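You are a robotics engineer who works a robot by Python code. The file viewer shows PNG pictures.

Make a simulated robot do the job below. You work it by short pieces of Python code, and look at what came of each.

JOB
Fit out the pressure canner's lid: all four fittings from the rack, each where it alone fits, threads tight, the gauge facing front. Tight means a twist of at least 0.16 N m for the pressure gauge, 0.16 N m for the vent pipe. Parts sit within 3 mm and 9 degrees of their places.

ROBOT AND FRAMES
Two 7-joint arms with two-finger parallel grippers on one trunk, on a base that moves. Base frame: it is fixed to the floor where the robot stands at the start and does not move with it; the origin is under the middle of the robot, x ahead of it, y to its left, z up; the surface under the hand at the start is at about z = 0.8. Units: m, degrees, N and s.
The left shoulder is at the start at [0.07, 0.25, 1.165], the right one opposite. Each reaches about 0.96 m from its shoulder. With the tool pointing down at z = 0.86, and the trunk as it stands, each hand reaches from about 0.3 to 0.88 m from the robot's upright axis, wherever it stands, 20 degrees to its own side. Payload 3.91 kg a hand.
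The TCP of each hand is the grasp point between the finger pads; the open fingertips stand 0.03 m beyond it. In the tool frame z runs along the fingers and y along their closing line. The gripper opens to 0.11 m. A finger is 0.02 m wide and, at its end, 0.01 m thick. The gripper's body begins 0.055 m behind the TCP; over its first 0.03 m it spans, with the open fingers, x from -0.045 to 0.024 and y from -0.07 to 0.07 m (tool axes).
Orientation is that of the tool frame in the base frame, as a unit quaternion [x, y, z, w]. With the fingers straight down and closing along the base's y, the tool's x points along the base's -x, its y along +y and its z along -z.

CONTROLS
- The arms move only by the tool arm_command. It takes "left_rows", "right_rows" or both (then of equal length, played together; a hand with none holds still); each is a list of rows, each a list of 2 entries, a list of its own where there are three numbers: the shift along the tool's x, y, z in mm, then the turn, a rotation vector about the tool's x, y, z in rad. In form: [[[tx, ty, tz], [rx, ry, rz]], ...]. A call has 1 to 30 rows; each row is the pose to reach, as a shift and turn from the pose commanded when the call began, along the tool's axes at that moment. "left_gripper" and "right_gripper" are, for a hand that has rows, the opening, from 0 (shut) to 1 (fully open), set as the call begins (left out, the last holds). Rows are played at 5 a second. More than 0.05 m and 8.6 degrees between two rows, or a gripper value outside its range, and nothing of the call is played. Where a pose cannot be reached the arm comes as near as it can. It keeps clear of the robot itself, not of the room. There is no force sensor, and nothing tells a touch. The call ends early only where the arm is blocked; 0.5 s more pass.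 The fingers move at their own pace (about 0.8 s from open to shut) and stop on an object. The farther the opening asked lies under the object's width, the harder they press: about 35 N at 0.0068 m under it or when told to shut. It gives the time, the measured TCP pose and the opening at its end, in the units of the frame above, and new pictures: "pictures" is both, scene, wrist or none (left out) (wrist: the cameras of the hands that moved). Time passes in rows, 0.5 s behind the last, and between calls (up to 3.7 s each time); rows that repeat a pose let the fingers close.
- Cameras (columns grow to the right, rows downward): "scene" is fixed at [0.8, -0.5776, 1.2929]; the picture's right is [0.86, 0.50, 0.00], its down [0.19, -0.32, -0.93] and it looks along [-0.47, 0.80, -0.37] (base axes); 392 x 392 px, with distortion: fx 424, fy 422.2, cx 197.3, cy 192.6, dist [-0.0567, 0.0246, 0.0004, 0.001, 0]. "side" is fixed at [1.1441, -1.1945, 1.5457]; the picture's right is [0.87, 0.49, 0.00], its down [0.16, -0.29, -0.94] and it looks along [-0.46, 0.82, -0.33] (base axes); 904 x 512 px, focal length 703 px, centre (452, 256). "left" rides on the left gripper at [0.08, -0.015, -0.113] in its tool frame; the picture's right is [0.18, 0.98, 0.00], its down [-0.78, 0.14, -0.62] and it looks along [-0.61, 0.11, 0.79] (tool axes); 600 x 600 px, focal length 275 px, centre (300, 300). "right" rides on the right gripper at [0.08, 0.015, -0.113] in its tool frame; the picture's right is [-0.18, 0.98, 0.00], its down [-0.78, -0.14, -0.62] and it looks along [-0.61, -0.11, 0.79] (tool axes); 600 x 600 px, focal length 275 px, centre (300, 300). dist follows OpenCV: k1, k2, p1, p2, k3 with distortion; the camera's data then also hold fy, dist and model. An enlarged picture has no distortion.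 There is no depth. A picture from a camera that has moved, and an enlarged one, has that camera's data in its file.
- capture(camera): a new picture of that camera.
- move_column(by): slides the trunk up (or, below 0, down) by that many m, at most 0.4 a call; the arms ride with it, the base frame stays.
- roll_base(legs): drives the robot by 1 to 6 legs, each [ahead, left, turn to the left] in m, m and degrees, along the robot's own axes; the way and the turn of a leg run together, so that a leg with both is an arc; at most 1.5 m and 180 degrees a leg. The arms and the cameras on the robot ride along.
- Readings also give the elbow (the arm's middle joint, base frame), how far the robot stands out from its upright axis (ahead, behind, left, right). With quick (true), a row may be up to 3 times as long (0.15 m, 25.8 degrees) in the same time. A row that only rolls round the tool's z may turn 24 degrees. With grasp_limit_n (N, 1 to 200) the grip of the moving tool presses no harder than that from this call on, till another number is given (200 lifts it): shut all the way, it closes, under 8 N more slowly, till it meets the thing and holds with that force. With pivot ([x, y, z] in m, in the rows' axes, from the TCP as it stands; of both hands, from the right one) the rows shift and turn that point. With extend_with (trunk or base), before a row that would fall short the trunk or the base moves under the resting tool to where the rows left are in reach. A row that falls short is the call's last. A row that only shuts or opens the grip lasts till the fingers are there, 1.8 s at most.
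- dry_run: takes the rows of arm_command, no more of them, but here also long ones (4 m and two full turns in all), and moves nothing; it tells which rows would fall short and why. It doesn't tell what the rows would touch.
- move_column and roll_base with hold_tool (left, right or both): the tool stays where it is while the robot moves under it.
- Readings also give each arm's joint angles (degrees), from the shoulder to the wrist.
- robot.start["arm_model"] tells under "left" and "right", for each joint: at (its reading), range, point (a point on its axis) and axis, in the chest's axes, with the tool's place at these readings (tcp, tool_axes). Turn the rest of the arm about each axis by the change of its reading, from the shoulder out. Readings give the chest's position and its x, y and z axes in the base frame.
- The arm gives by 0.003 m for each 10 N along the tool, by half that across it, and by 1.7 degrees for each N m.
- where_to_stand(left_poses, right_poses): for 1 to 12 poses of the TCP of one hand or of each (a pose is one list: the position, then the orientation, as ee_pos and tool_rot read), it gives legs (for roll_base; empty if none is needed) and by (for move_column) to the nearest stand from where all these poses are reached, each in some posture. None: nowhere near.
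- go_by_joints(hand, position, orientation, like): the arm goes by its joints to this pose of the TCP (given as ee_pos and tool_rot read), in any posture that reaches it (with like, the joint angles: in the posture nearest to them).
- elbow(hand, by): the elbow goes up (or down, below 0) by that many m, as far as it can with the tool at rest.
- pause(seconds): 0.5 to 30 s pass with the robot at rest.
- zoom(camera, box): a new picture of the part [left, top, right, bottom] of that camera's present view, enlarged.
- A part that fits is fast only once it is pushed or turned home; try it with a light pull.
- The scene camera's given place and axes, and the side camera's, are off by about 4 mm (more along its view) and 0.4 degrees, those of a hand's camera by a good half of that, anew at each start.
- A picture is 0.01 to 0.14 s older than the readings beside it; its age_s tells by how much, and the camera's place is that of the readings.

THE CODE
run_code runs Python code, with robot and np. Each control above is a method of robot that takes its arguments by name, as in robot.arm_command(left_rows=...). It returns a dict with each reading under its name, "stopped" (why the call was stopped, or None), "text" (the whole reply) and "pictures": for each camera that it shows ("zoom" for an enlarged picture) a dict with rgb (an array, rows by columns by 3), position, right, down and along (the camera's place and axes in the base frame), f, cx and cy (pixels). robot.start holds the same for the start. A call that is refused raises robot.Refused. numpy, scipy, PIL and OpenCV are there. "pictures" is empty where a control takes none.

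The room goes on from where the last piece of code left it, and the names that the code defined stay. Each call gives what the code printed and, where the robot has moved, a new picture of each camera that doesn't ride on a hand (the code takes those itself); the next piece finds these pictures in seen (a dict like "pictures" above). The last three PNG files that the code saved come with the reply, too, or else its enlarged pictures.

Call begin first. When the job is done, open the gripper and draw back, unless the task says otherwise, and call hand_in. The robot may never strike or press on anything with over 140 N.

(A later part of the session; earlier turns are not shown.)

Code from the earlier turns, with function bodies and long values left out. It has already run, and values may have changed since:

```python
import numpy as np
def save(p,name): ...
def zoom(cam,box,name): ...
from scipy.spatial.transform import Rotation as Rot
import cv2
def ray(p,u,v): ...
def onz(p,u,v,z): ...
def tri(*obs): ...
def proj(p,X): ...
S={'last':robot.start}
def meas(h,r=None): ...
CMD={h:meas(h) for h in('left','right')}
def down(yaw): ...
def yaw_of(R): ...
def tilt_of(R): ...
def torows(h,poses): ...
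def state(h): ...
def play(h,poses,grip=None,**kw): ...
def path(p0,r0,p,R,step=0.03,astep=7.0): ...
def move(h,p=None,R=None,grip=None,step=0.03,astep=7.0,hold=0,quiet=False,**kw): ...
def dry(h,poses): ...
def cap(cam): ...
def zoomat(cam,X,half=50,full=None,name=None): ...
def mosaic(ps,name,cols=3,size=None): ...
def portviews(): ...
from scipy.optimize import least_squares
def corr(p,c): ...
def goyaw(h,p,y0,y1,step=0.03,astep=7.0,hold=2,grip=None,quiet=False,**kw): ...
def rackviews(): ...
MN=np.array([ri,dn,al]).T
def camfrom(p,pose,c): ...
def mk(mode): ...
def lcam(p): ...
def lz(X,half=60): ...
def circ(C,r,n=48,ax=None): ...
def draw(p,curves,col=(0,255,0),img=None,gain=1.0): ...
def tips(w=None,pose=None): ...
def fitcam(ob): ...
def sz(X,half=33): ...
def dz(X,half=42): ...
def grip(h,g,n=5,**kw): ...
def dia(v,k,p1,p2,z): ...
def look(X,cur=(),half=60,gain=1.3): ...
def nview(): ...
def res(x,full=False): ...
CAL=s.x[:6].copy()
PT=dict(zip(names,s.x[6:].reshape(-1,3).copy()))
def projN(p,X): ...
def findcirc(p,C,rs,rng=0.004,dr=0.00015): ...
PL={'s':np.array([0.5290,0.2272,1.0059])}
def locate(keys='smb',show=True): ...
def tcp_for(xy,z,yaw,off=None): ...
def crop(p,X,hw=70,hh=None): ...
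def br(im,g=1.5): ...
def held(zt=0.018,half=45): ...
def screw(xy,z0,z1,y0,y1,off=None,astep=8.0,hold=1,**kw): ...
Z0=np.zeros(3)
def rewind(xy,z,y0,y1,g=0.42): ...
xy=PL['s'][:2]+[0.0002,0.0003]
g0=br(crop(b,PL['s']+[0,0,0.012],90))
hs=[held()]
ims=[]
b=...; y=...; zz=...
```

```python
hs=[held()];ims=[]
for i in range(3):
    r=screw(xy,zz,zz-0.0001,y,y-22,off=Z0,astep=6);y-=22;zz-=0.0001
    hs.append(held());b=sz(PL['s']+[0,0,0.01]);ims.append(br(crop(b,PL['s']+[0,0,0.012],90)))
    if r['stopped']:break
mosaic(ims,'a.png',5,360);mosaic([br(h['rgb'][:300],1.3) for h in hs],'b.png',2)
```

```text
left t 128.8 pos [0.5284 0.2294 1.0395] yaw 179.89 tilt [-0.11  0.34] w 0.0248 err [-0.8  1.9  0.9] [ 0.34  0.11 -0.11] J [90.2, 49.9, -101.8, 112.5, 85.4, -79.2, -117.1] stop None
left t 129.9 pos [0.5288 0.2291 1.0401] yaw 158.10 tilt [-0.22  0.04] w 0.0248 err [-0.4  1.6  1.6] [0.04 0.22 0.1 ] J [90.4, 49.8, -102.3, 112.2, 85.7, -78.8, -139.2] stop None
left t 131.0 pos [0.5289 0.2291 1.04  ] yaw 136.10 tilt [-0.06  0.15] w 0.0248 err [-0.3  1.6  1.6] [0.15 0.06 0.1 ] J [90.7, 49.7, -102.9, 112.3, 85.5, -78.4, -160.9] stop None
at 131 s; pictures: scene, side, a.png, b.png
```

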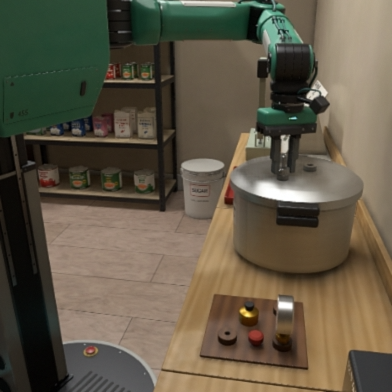

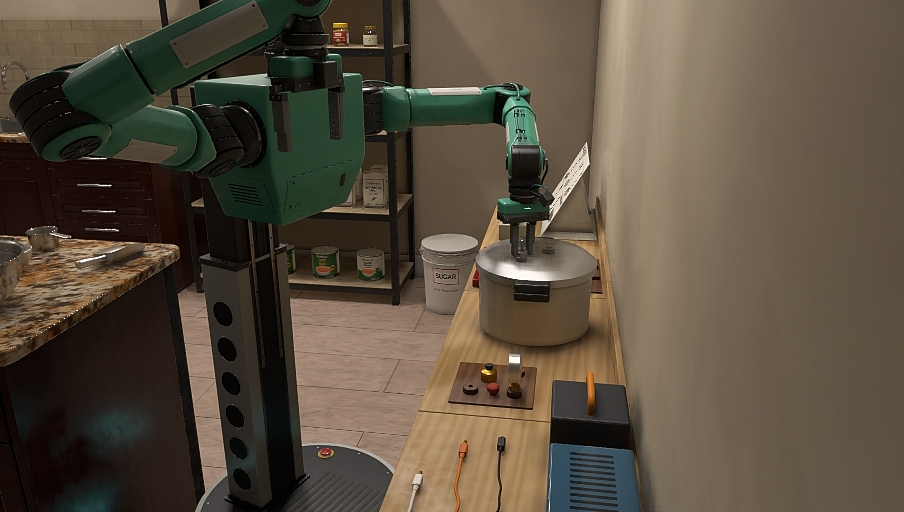

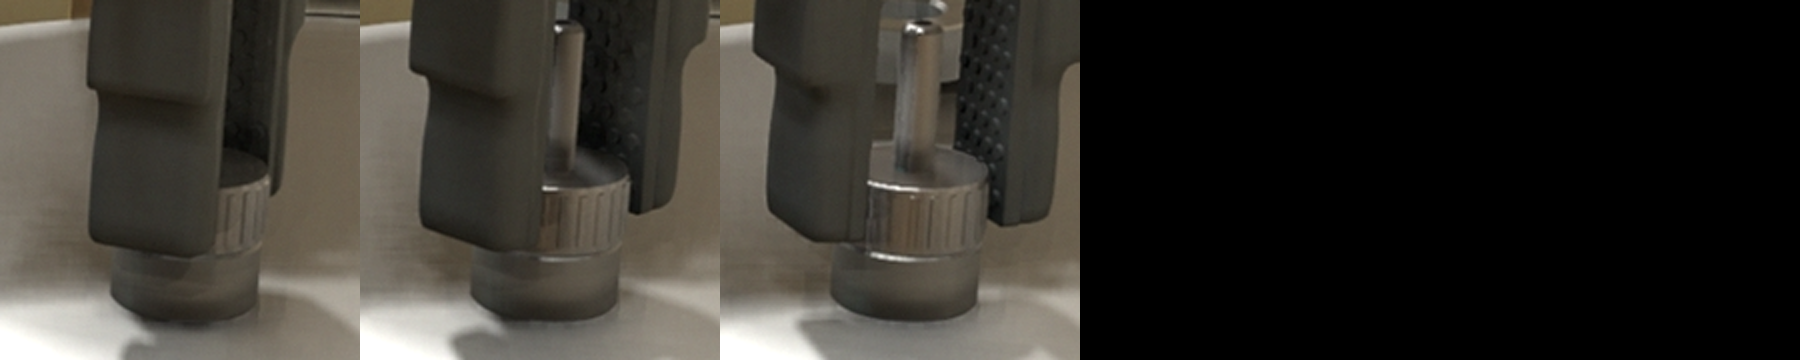

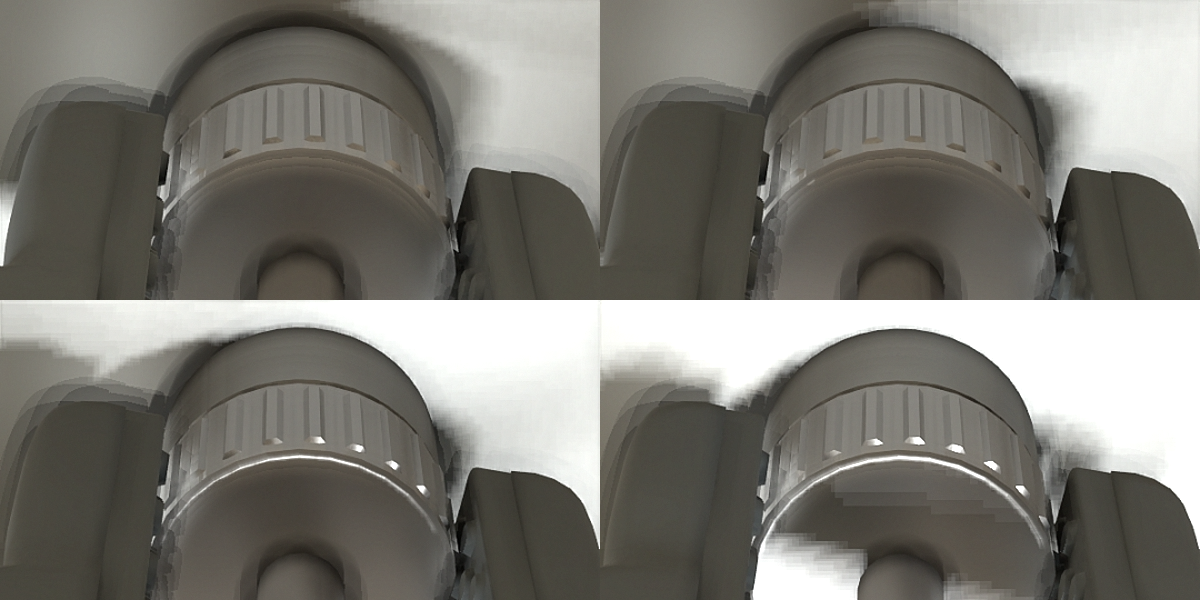

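```python
rewind(xy,1.039,y,100);y=100;zz=1.039
b=sz(PL['s']+[0,0,0.01]);g0=br(crop(b,PL['s']+[0,0,0.012],90))
grip('left',0.0,6,grasp_limit_n=16)
hs=[held()];ims=[g0]
for i in range(5):
    r=screw(xy,zz,zz-0.00008,y,y-19,off=Z0,astep=5);y-=19;zz-=0.00008
    hs.append(held())
    if r['stopped']:break
mosaic(ims,'a.png',1,500);mosaic([br(h['rgb'][:300],1.3) for h in hs],'b.png',3)
```

```text
left t 137.5 pos [0.5294 0.2288 1.0392] yaw 99.98 tilt [-0.18  0.15] w 0.0456 err [0.2 1.3 0.2] [ 0.15  0.18 -0.02] J [83.7, 50.3, -94.4, 112.1, 82.7, -83.1, 162.4] stop None
left t 139.9 pos [0.5292 0.2284 1.0396] yaw 99.98 tilt [0.07 0.09] w 0.0251 err [0.  0.9 0.6] [ 0.09 -0.07 -0.02] J [83.7, 50.4, -94.3, 112.4, 82.4, -83.0, 162.6] stop None
left t 141.1 pos [0.5291 0.2285 1.0395] yaw 81.08 tilt [0.17 0.15] w 0.0251 err [-0.1  1.   0.6] [ 0.15 -0.17  0.08] J [83.6, 50.5, -94.2, 112.5, 82.3, -82.9, 143.7] stop None
left t 142.3 pos [0.5292 0.2285 1.0395] yaw 62.01 tilt [ 0.22 -0.14] w 0.0251 err [0.  1.  0.7] [-0.14 -0.22  0.01] J [84.6, 50.4, -95.5, 112.3, 82.9, -82.3, 124.5] stop None
left t 143.4 pos [0.5291 0.2285 1.0394] yaw 42.92 tilt [0.11 0.04] w 0.0251 err [-0.1  1.   0.6] [ 0.04 -0.11 -0.08] J [84.5, 50.4, -95.3, 112.4, 82.8, -82.3, 105.7] stop None
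left t 144.5 pos [0.5291 0.2286 1.0393] yaw 24.01 tilt [0.11 0.02] w 0.0251 err [-0.1  1.1  0.6] [ 0.02 -0.11  0.01] J [85.7, 50.4, -96.7, 112.5, 83.4, -81.6, 86.8] stop None
left t 145.8 pos [0.5291 0.2286 1.0393] yaw 5.04 tilt [0.11 0.12] w 0.0251 err [-0.1  1.1  0.7] [ 0.12 -0.11  0.04] J [85.5, 50.4, -96.5, 112.3, 83.3, -81.7, 67.7] stop None
at 146 s; pictures: scene, side, a.png, b.png
```

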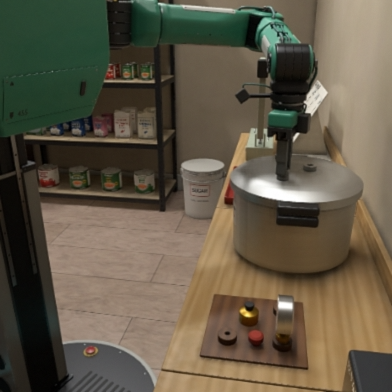

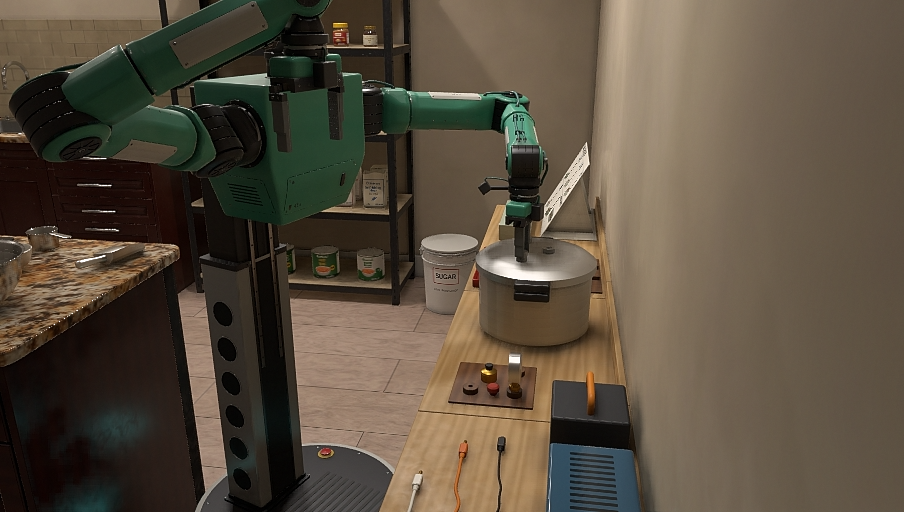

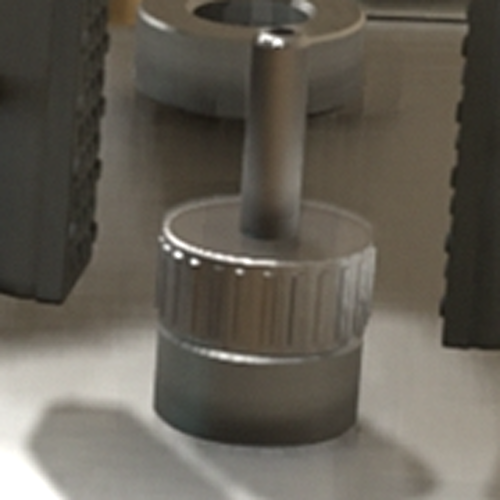

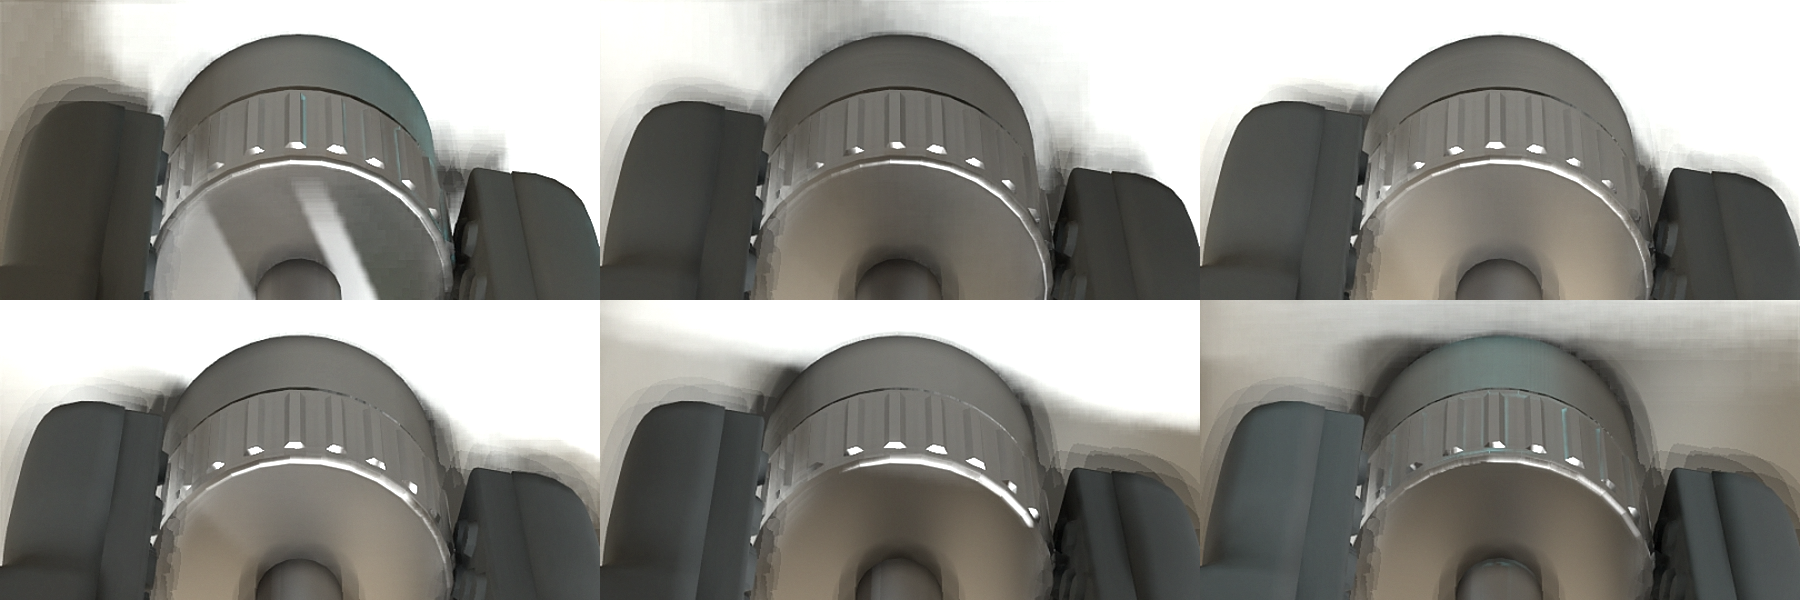

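```python
hs=[held()]
for i in range(5):
    r=screw(xy,zz,zz-0.00004,y,y-10,off=Z0,astep=4);y-=10;zz-=0.00004
    hs.append(held())
    if r['stopped']:break
mosaic([br(h['rgb'][:300],1.3) for h in hs],'b.png',3)
```

```text
left t 147.0 pos [0.5291 0.2286 1.0391] yaw -4.70 tilt [-0.   -0.11] w 0.025 err [-0.1  1.1  0.5] [-0.11  0.    0.3 ] J [87.0, 50.3, -98.0, 112.5, 84.1, -81.1, 58.0] stop None
left t 147.8 pos [0.5289 0.2287 1.0391] yaw -14.36 tilt [-0.21  0.14] w 0.025 err [-0.3  1.2  0.6] [0.14 0.21 0.64] J [87.0, 50.3, -97.9, 112.4, 84.2, -81.3, 48.4] stop None
left t 148.8 pos [0.5289 0.2287 1.0391] yaw -24.71 tilt [0.16 0.2 ] w 0.0251 err [-0.3  1.2  0.6] [ 0.2  -0.16  0.29] J [86.9, 50.2, -97.8, 112.5, 83.9, -81.4, 38.2] stop None
left t 149.7 pos [0.529  0.2288 1.0391] yaw -34.91 tilt [ 0.11 -0.03] w 0.025 err [-0.2  1.3  0.7] [-0.03 -0.11  0.09] J [86.8, 50.4, -97.6, 112.6, 83.9, -81.2, 27.8] stop None
left t 150.5 pos [0.5291 0.2287 1.0391] yaw -44.31 tilt [0.26 0.02] w 0.025 err [-0.1  1.2  0.7] [ 0.02 -0.26  0.69] J [87.9, 50.3, -99.0, 112.5, 84.4, -80.6, 18.5] stop None
at 151 s; pictures: scene, side, b.png
```

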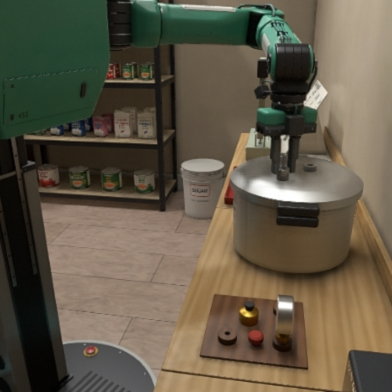

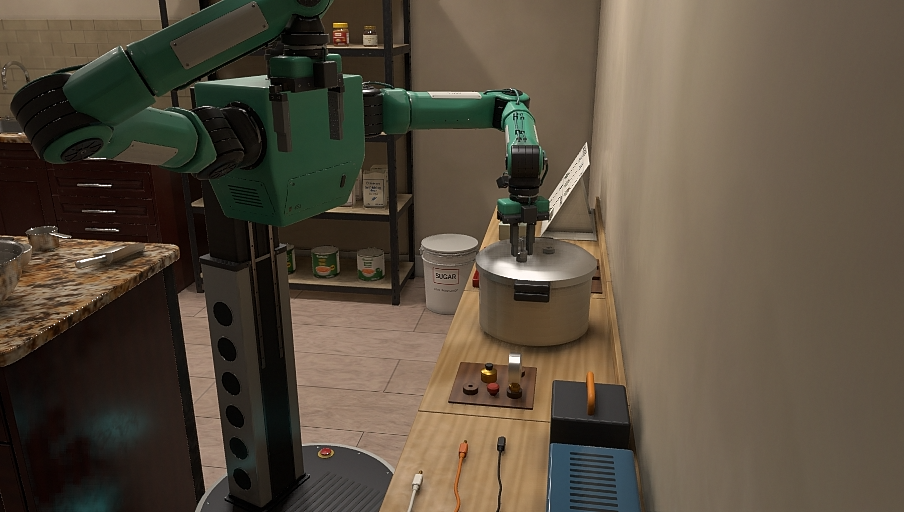

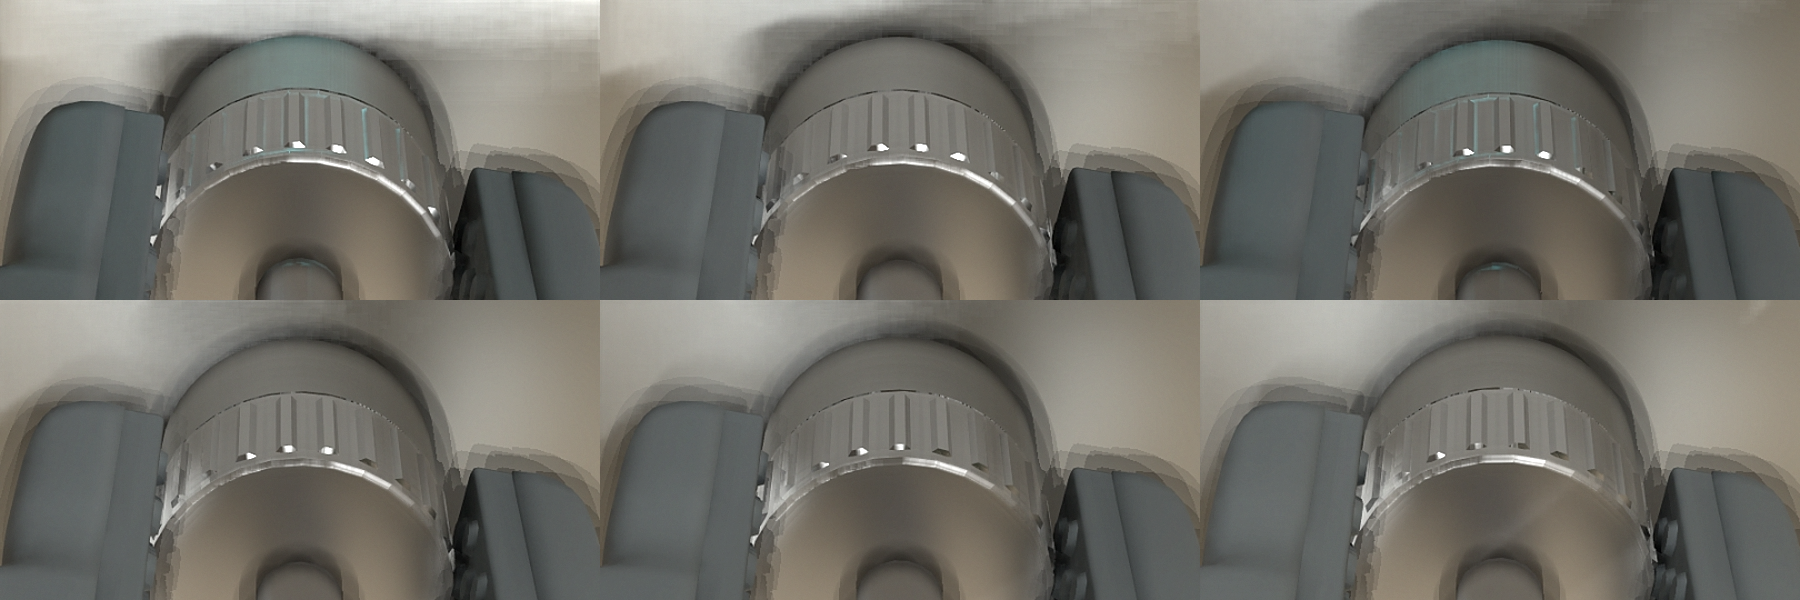

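```python
def camyaw(p):
    M=np.array([p['right'],p['down'],p['along']]).T@MN.T
    return yaw_of(Rot.from_matrix(M))
def snap(boxes):
    f=cap('left');return dict(f=f,z=[robot.zoom(camera='left',box=b)['pictures']['zoom'] for b in boxes],yaw=camyaw(f),J=S['last']['left_joint angles'],cmd=CMD['left'])
f=cap('left');save(f,'a.png');print(camyaw(f))
```

```text
-44.32401827915135
at 151 s; pictures: a.png
```

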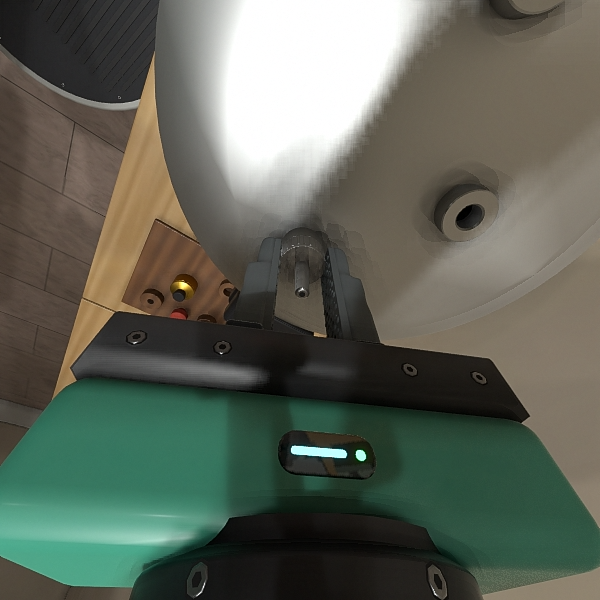

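```python
boxes=[[30,20,130,120],[115,230,215,330],[415,160,515,260],[10,150,110,250]];depths=[0.15,0.81,1.006,0.0]
def springback(s0,s1,depths):
    obs=[]
    for p0,p1,zd in zip(s0['z'],s1['z'],depths):
        g0,g1=[cv2.GaussianBlur(cv2.cvtColor(p['rgb'],cv2.COLOR_RGB2GRAY),(0,0),1.5) for p in(p0,p1)]
        pts=cv2.goodFeaturesToTrack(g0,40,0.05,15)
        if pts is None: continue
        n,st,e=cv2.calcOpticalFlowPyrLK(g0,g1,pts,None,winSize=(41,41),maxLevel=3)
        ok=st[:,0]==1;d=(n-pts)[ok,0];md=np.median(d,0);print('flow',md.round(2),ok.sum())
        q=camfrom(p0,s0['cmd'],CAL)
        for a_,b_ in zip(pts[ok,0],n[ok,0]):
            if np.linalg.norm(b_-a_-md)<3: obs.append((p1,onz(q,*a_,zd),b_))
    P,Rr=s0['cmd']
    def res(x):
        pose=(P+x[:3],Rot.from_rotvec(x[3:])*Rr)
        return np.r_[np.concatenate([proj(camfrom(p,pose,CAL),X)-uv for p,X,uv in obs]),x[:3]/0.002]
    s=least_squares(res,np.zeros(6),x_scale=0.001,loss='soft_l1')
    print('shift mm',(s.x[:3]*1000).round(2),'turn deg',np.degrees(s.x[3:]).round(3),'=> N m',round(-np.degrees(s.x[5])/1.7,2),'cam yaw',s0['yaw'],s1['yaw'])
s0=snap(boxes);grip('left',0.42,4);s1=snap(boxes)
springback(s0,s1,depths)
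hs=[held()];b=sz(PL['s']+[0,0,0.01])
mosaic([hs[0],br(crop(b,PL['s']+[0,0,0.012],110))],'a.png',2,600)
```

```text
left t 151.9 pos [0.5297 0.2278 1.0391] yaw -44.92 tilt [0. 0.] w 0.0457 err [0.5 0.3 0.7] [0.   0.   0.08] J [87.9, 50.2, -99.0, 112.6, 84.4, -80.6, 18.0] stop None
flow [ 5.1 21.4] 8
flow [ 9.84 10.35] 32
flow [ 8.6  -3.15] 27
flow [ 9.9  16.36] 7
shift mm [-0.85 -0.38 -0.2 ] turn deg [ 0.118  0.069 -0.571] => N m 0.34 cam yaw -44.32401827915135 -44.879581688490184
at 152 s; pictures: scene, side, a.png
```

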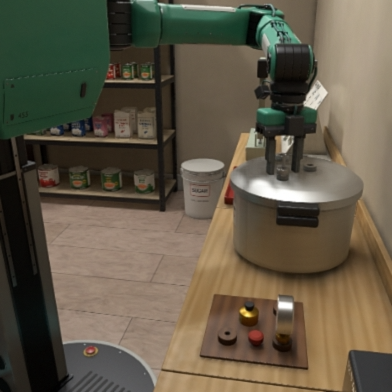

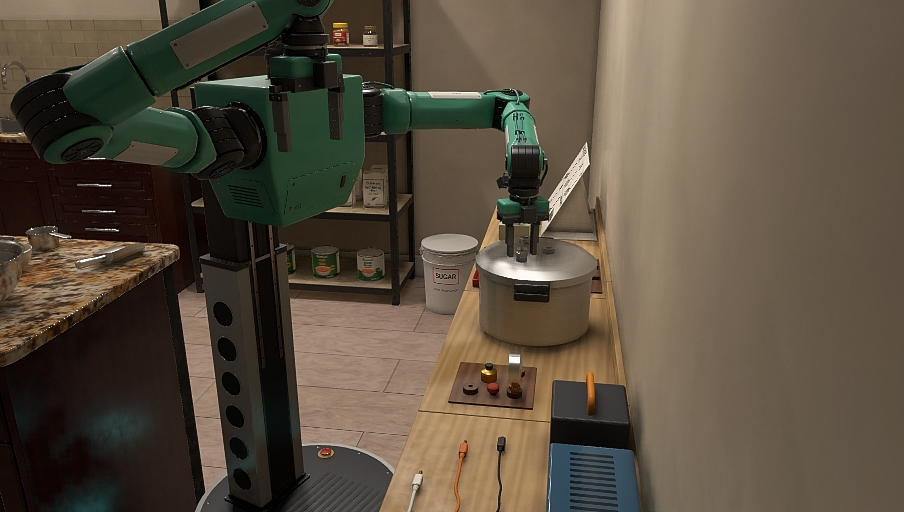

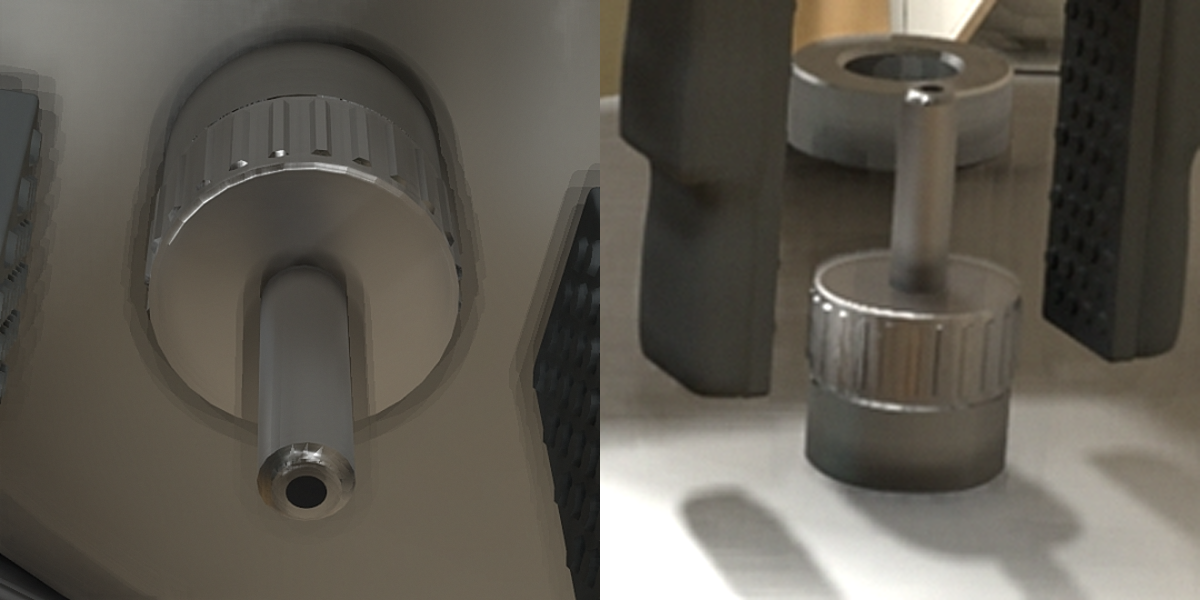

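```python
goyaw('left',[xy[0],xy[1],1.12],y,y,step=0.015,hold=0)
goyaw('left',[0.50,0.29,1.20],y,20,grip=0.8)
potf=lcam(cap('left'));save(potf,'a.png')
goyaw('left',[0.60,0.02,1.12],20,20)
goyaw('left',[0.635,-0.037,0.95],20,20)
print(S['last']['left_elbow'])
G=np.array([0.635,-0.037,0.868])
g1=lz(G,75)
goyaw('left',[0.635,-0.037,0.95],20,-70)
g2=lz(G,75)
goyaw('left',[0.635,-0.037,0.95],-70,-160)
g3=lz(G,75)
mosaic([g1,g2,g3],'b.png',3)
```

```text
left t 153.6 pos [0.5303 0.2292 1.1202] yaw -44.92 tilt [ 0.11 -0.04] w 0.0457 err [1.1 1.7 0.2] [-0.04 -0.11  0.08] J [94.6, 51.0, -94.8, 113.6, 91.9, -87.6, 17.6] stop None
left t 156.0 pos [0.5009 0.2905 1.1996] yaw 19.92 tilt [0.11 0.02] w 0.088 err [ 0.9  0.5 -0.4] [ 0.02 -0.11 -0.08] J [102.9, 60.5, -91.6, 117.1, 99.9, -95.6, 77.0] stop None
left t 158.7 pos [0.6015 0.0214 1.1193] yaw 19.92 tilt [-0.02  0.11] w 0.088 err [ 1.5  1.4 -0.7] [ 0.11  0.02 -0.08] J [95.0, 19.3, -95.7, 90.1, 94.6, -85.8, 90.3] stop None
left t 160.7 pos [ 0.6348 -0.0357  0.9524] yaw 19.92 tilt [-0.02  0.11] w 0.088 err [-0.2  1.3  2.4] [ 0.11  0.02 -0.08] J [81.6, 7.3, -102.0, 71.2, 85.9, -74.9, 85.3] stop None
[0.4602, 0.2793, 1.2391]
left t 164.5 pos [ 0.6351 -0.0354  0.9511] yaw -69.89 tilt [0.13 0.19] w 0.088 err [0.1 1.6 1.1] [ 0.19 -0.13  0.11] J [82.5, 7.2, -103.3, 71.5, 87.0, -74.2, -4.3] stop None
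left t 167.6 pos [ 0.6359 -0.0355  0.9501] yaw -160.19 tilt [ 0.15 -0.21] w 0.088 err [0.9 1.5 0.1] [-0.21 -0.15 -0.19] J [82.7, 7.4, -103.8, 71.6, 87.4, -73.5, -94.7] stop None
at 168 s; pictures: scene, side, a.png, b.png
```

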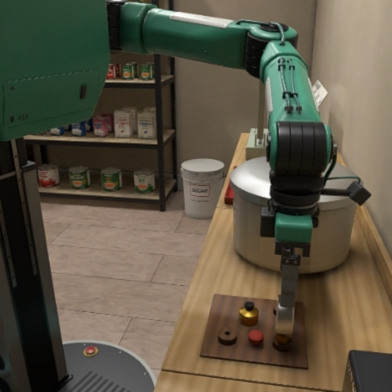

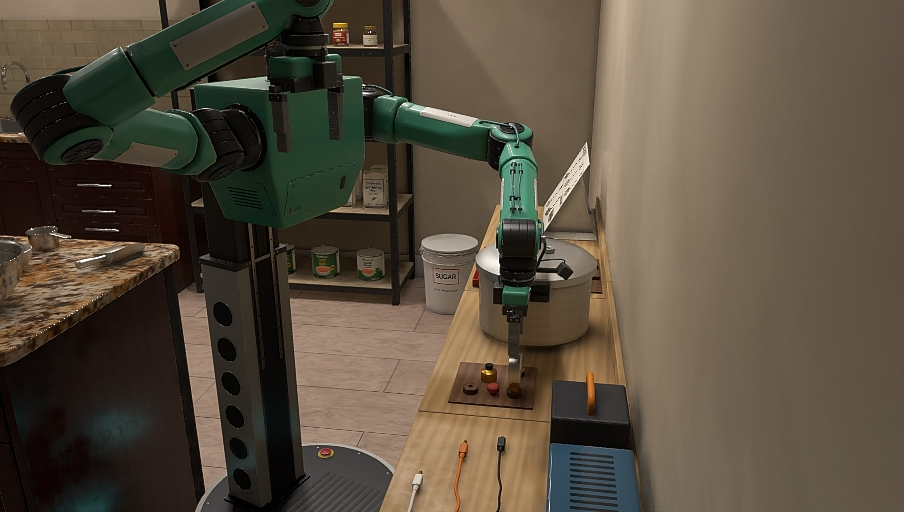

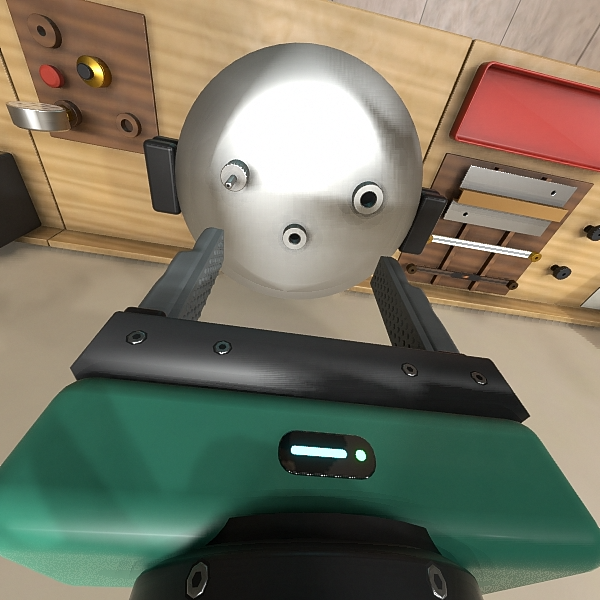

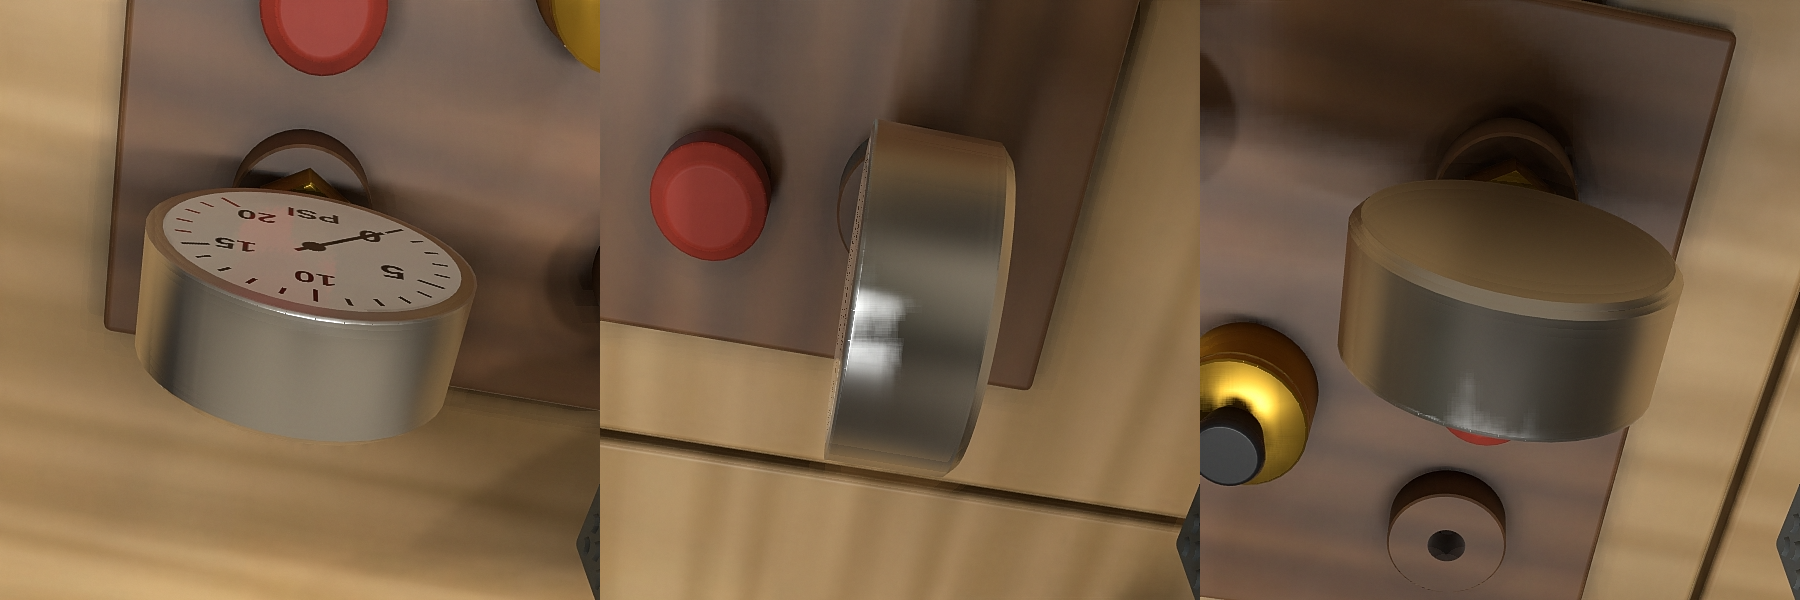

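```python
def gring(C,phi,R,s,n=360):
    nrm=np.array([np.cos(np.radians(phi)),np.sin(np.radians(phi)),0]);tt=np.array([-nrm[1],nrm[0],0]);t=np.linspace(0,2*np.pi,n)
    return np.array(C)+nrm*s+R*(np.outer(np.cos(t),tt)+np.outer(np.sin(t),[0,0,1]))
def dcurve(p,cv,uv):
    u,v=projN(p,cv);P=np.c_[u,v];A=P[:-1];B=P[1:];t=np.clip(((uv-A)*(B-A)).sum(1)/((B-A)**2).sum(1),0,1)
    return np.linalg.norm(A+(B-A)*t[:,None]-uv,axis=1).min()
gp=[(g1,'f',(143,232)),(g1,'f',(477,280)),(g1,'f',(330,324)),(g1,'f',(260,187)),(g1,'f',(230,297)),(g1,'f',(400,215)),(g1,'b',(330,442)),(g1,'b',(200,411)),(g1,'b',(420,425)),
    (g2,'f',(276,121)),(g2,'f',(228,457)),(g2,'f',(253,315)),(g2,'b',(402,142)),(g2,'b',(350,475)),(g2,'b',(401,260)),
    (g3,'f',(330,441)),(g3,'f',(200,407)),(g3,'f',(420,430)),(g3,'b',(340,317)),(g3,'b',(484,283)),(g3,'b',(148,225))]
def res(x):
    return np.array([dcurve(p,gring(x[:3],x[3]*1000,x[4],x[5] if k=='f' else -x[5]),np.array(uv,float)) for p,k,uv in gp])
s=least_squares(res,[0.635,-0.037,0.868,0.200,0.03,0.0105],x_scale=0.001,loss='soft_l1');print(s.x,res(s.x).round(1))
GX=s.x
cur=[gring(GX[:3],GX[3]*1000,GX[4],GX[5]),gring(GX[:3],GX[3]*1000,GX[4],-GX[5]),circ([GX[0],GX[1],0.8165],0.016)]
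mosaic([draw(g,cur) for g in(g1,g2,g3)],'b.png',3)
# pot and table directions
hl=[onz(potf,145,140,0.96),onz(potf,153,210,0.96)];hr=[onz(potf,447,197,0.96),onz(potf,420,254,0.96)]
ang=lambda d:np.degrees(np.arctan2(d[1],d[0]))
print(ang(hl[1]-hl[0]),ang(hr[1]-hr[0]),ang((hr[0]+hr[1])-(hl[0]+hl[1])),ang(onz(potf,590,71,0.8)-onz(potf,340,5,0.8)),ang(PT['b']-PT['s']))
```

```text
[ 0.635692   -0.0371457   0.87007754  0.1985926   0.03049109  0.01081125] [1.6 1.3 1.1 0.2 1.4 7.8 3.8 2.2 6.  0.1 6.5 2.9 0.  7.  1.3 1.1 1.6 0.6
 0.1 0.2 1.8]
18.057520528730013 21.560602514575866 110.29047859354588 110.09679238439718 110.24366442176947
at 168 s; pictures: b.png
```

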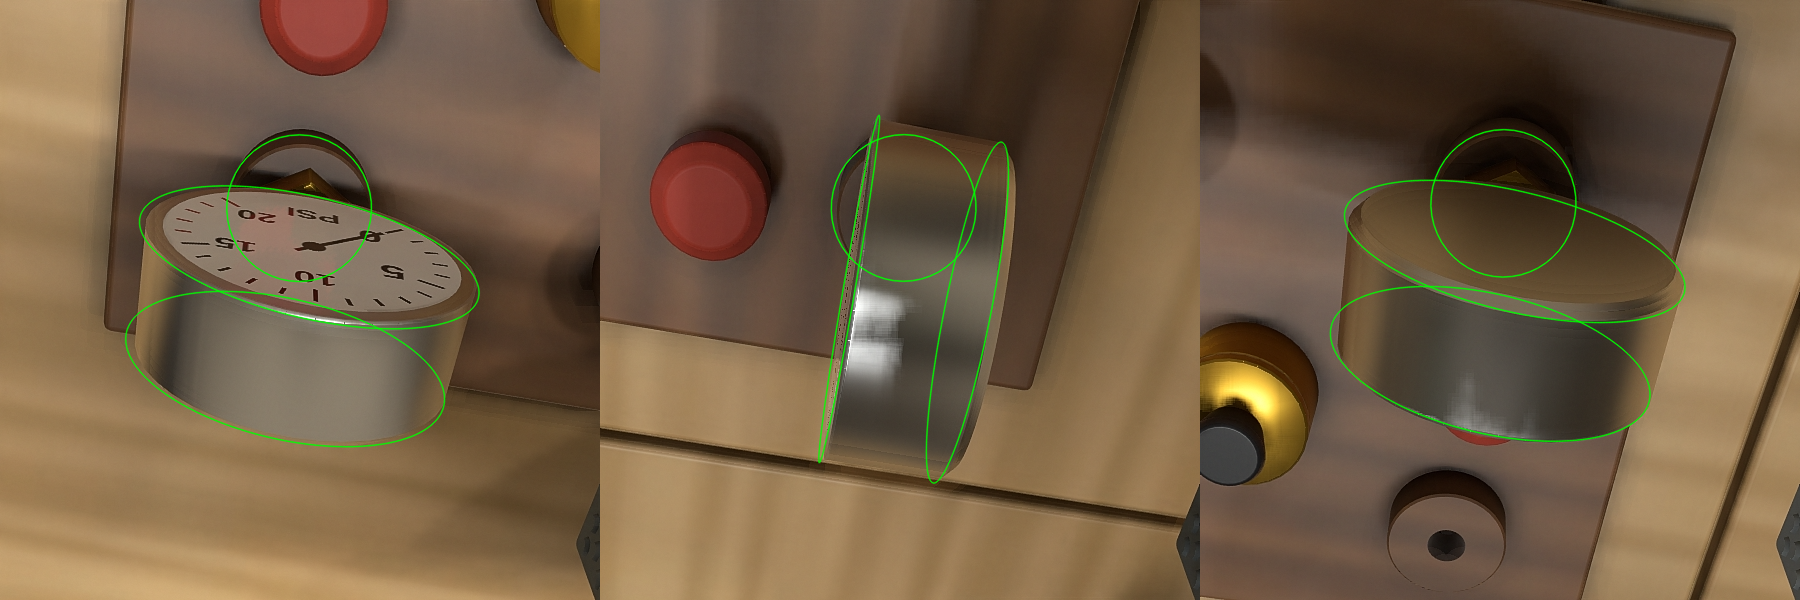

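```python
gxy=np.array([0.6363,-0.0369])
goyaw('left',[gxy[0],gxy[1],0.95],-160,19.5,astep=8)
goyaw('left',[gxy[0],gxy[1],0.881],19.5,19.5,step=0.012)
G=np.array([gxy[0],gxy[1],0.869])
a0=lz(G,110);b0=sz(G-[0,0,0.015],45)
grip('left',0.0,6,grasp_limit_n=20)
a1=lz(G,110);b1=sz(G-[0,0,0.015],45)
goyaw('left',[gxy[0],gxy[1],0.92],19.5,19.5,step=0.006)
a2=lz(G+[0,0,0.039],110);b2=sz(G+[0,0,0.0],45)
mosaic([a0,a1,a2],'a.png',3);mosaic([br(x['rgb']) for x in(b0,b1,b2)],'b.png',3,600)
```

```text
left t 173.2 pos [ 0.6364 -0.0357  0.9506] yaw 19.58 tilt [ 0.13 -0.09] w 0.088 err [0.1 1.2 0.6] [-0.09 -0.13  0.08] J [81.7, 7.5, -102.0, 71.4, 86.1, -74.8, 84.8] stop None
left t 174.9 pos [ 0.6363 -0.0358  0.8818] yaw 19.34 tilt [0. 0.] w 0.088 err [0.  1.1 0.8] [ 0.    0.   -0.16] J [75.6, 5.4, -103.3, 65.6, 82.3, -70.7, 82.6] stop None
left t 177.5 pos [ 0.6368 -0.0372  0.8841] yaw 19.34 tilt [0.17 0.38] w 0.0592 err [ 0.5 -0.3  3.1] [ 0.38 -0.17 -0.16] J [75.7, 5.2, -103.3, 65.4, 82.1, -71.1, 82.7] stop None
left t 179.4 pos [ 0.6363 -0.036   0.9206] yaw 19.34 tilt [0.17 0.38] w 0.0592 err [0.  0.9 0.6] [ 0.38 -0.17 -0.16] J [79.2, 6.6, -102.4, 69.1, 84.1, -73.6, 84.0] stop None
at 179 s; pictures: scene, side, a.png, b.png
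```

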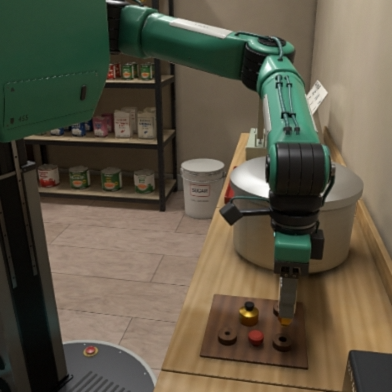

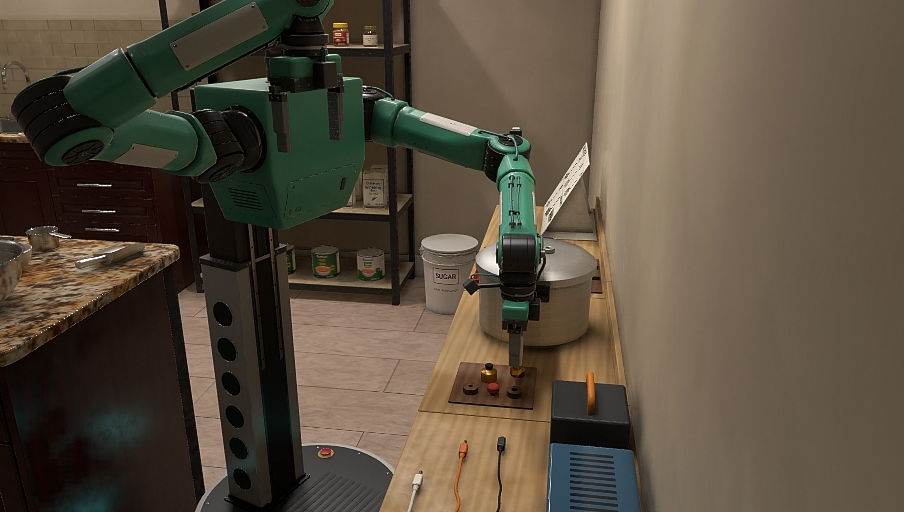

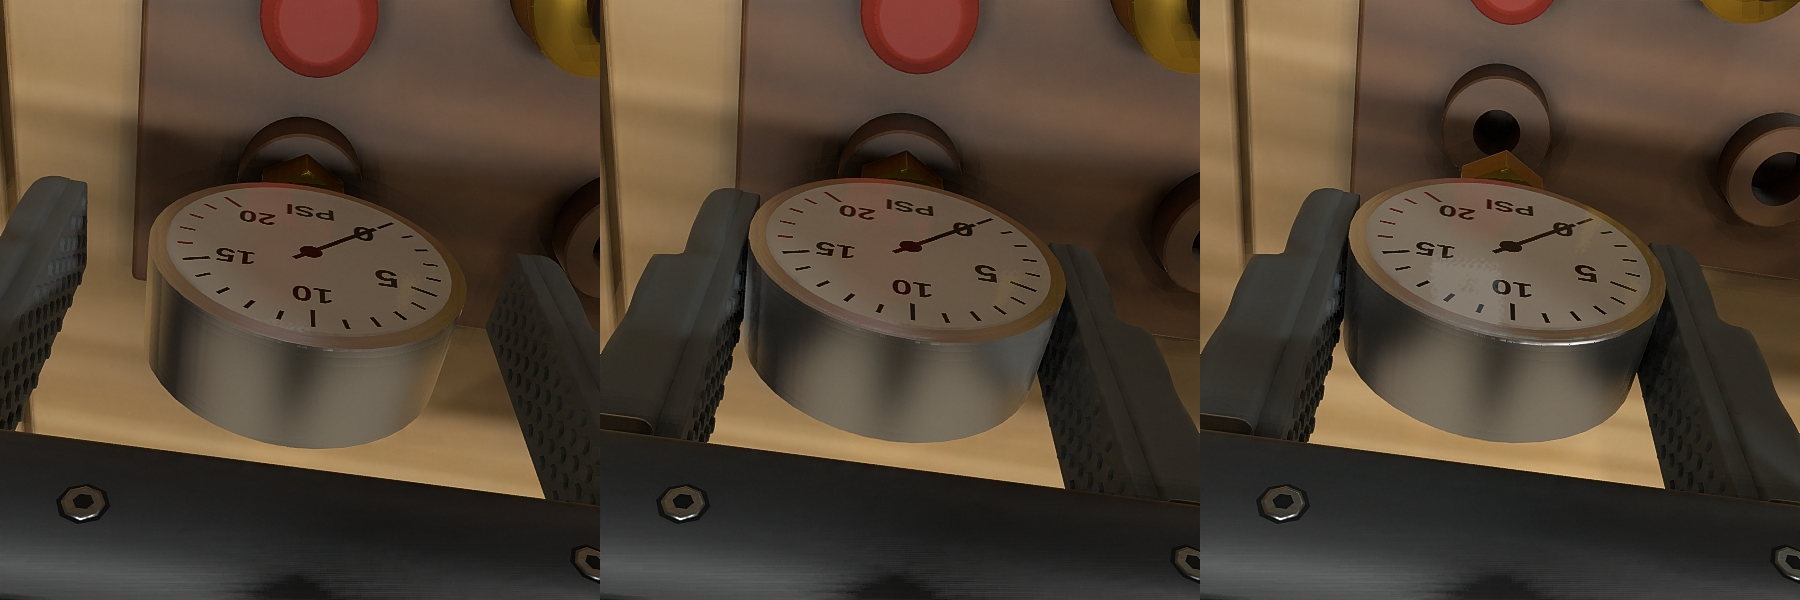

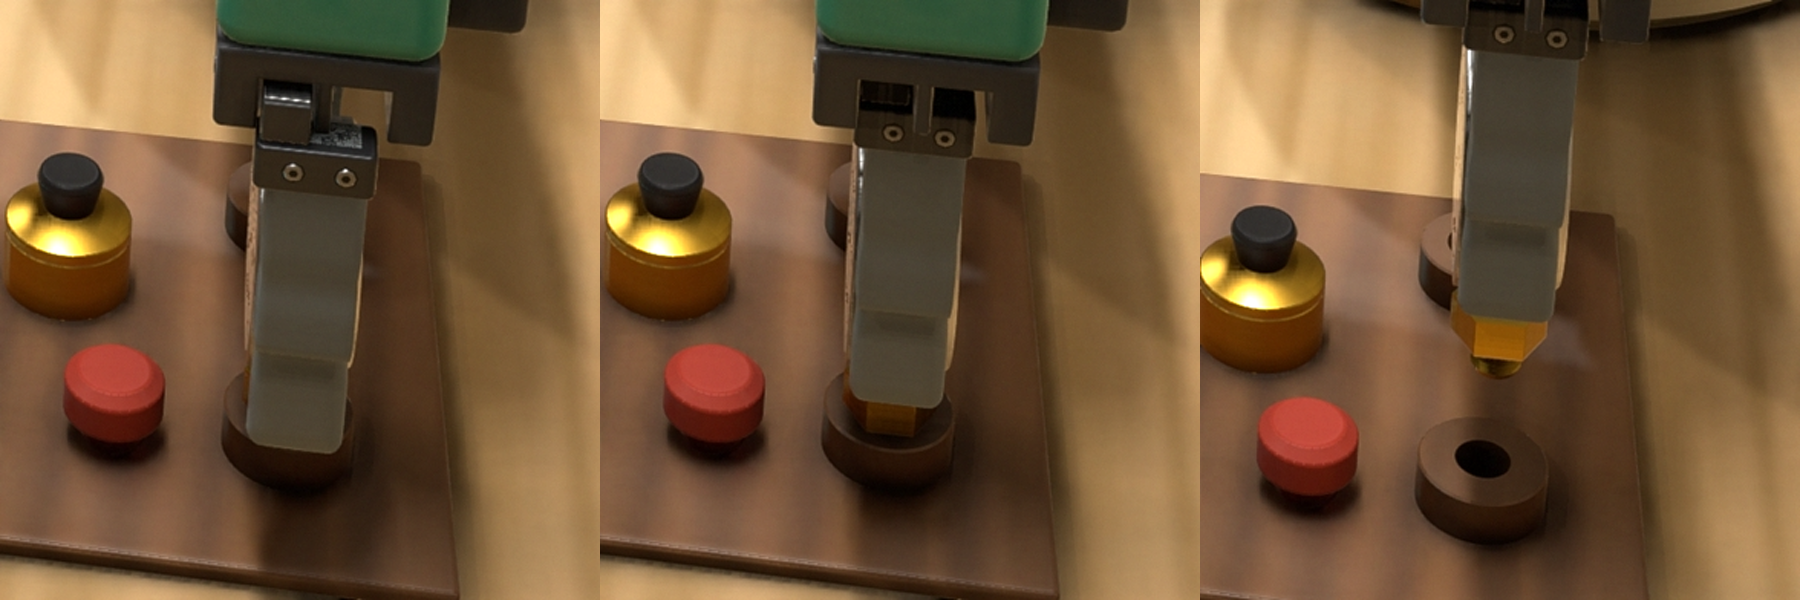

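```python
goyaw('left',[0.62,-0.04,1.05],19.5,19.5,hold=0)
Pv=np.array([0.58,-0.05,1.20])
GV=[];yprev=19.5
for yy in(23,-67,-157,-247+360):
    if yy==113: 
        goyaw('left',Pv,yprev,95,astep=8,hold=3);yy=95
    else: goyaw('left',Pv,yprev,yy,hold=3)
    yprev=yy
    b=sz(Pv-[0,0,0.035],33);GV.append((b,CMD['left']))
mosaic([br(b['rgb'],1.4) for b,_ in GV],'a.png',2,784)
```

```text
left t 180.9 pos [ 0.6197 -0.0375  1.0514] yaw 19.34 tilt [-0.13  0.09] w 0.0592 err [-0.3  2.5  1.4] [ 0.09  0.13 -0.16] J [89.6, 10.0, -98.0, 79.2, 91.1, -82.0, 88.7] stop None
left t 183.0 pos [ 0.5815 -0.0487  1.2009] yaw 22.96 tilt [-0.05  0.22] w 0.0592 err [1.5 1.3 0.9] [ 0.22  0.05 -0.04] J [100.5, 10.6, -90.4, 85.4, 99.9, -92.4, 97.8] stop None
left t 186.4 pos [ 0.5819 -0.048   1.202 ] yaw -67.25 tilt [-0.06  0.32] w 0.0592 err [1.9 2.  2. ] [ 0.32  0.06 -0.25] J [97.0, 10.6, -85.9, 85.3, 96.3, -95.9, 8.1] stop None
left t 189.7 pos [ 0.5815 -0.0477  1.2018] yaw -157.04 tilt [-0.18  0.31] w 0.0592 err [1.5 2.3 1.8] [ 0.31  0.18 -0.04] J [95.8, 10.4, -83.5, 85.3, 94.9, -98.0, -81.6] stop None
left t 197.2 pos [ 0.5815 -0.0494  1.2026] yaw 94.94 tilt [ 0.09 -0.24] w 0.0592 err [1.5 0.6 2.6] [-0.24 -0.09 -0.06] J [103.4, 10.6, -93.9, 85.4, 103.0, -89.4, 169.1] stop None
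at 197 s; pictures: scene, side, a.png
```

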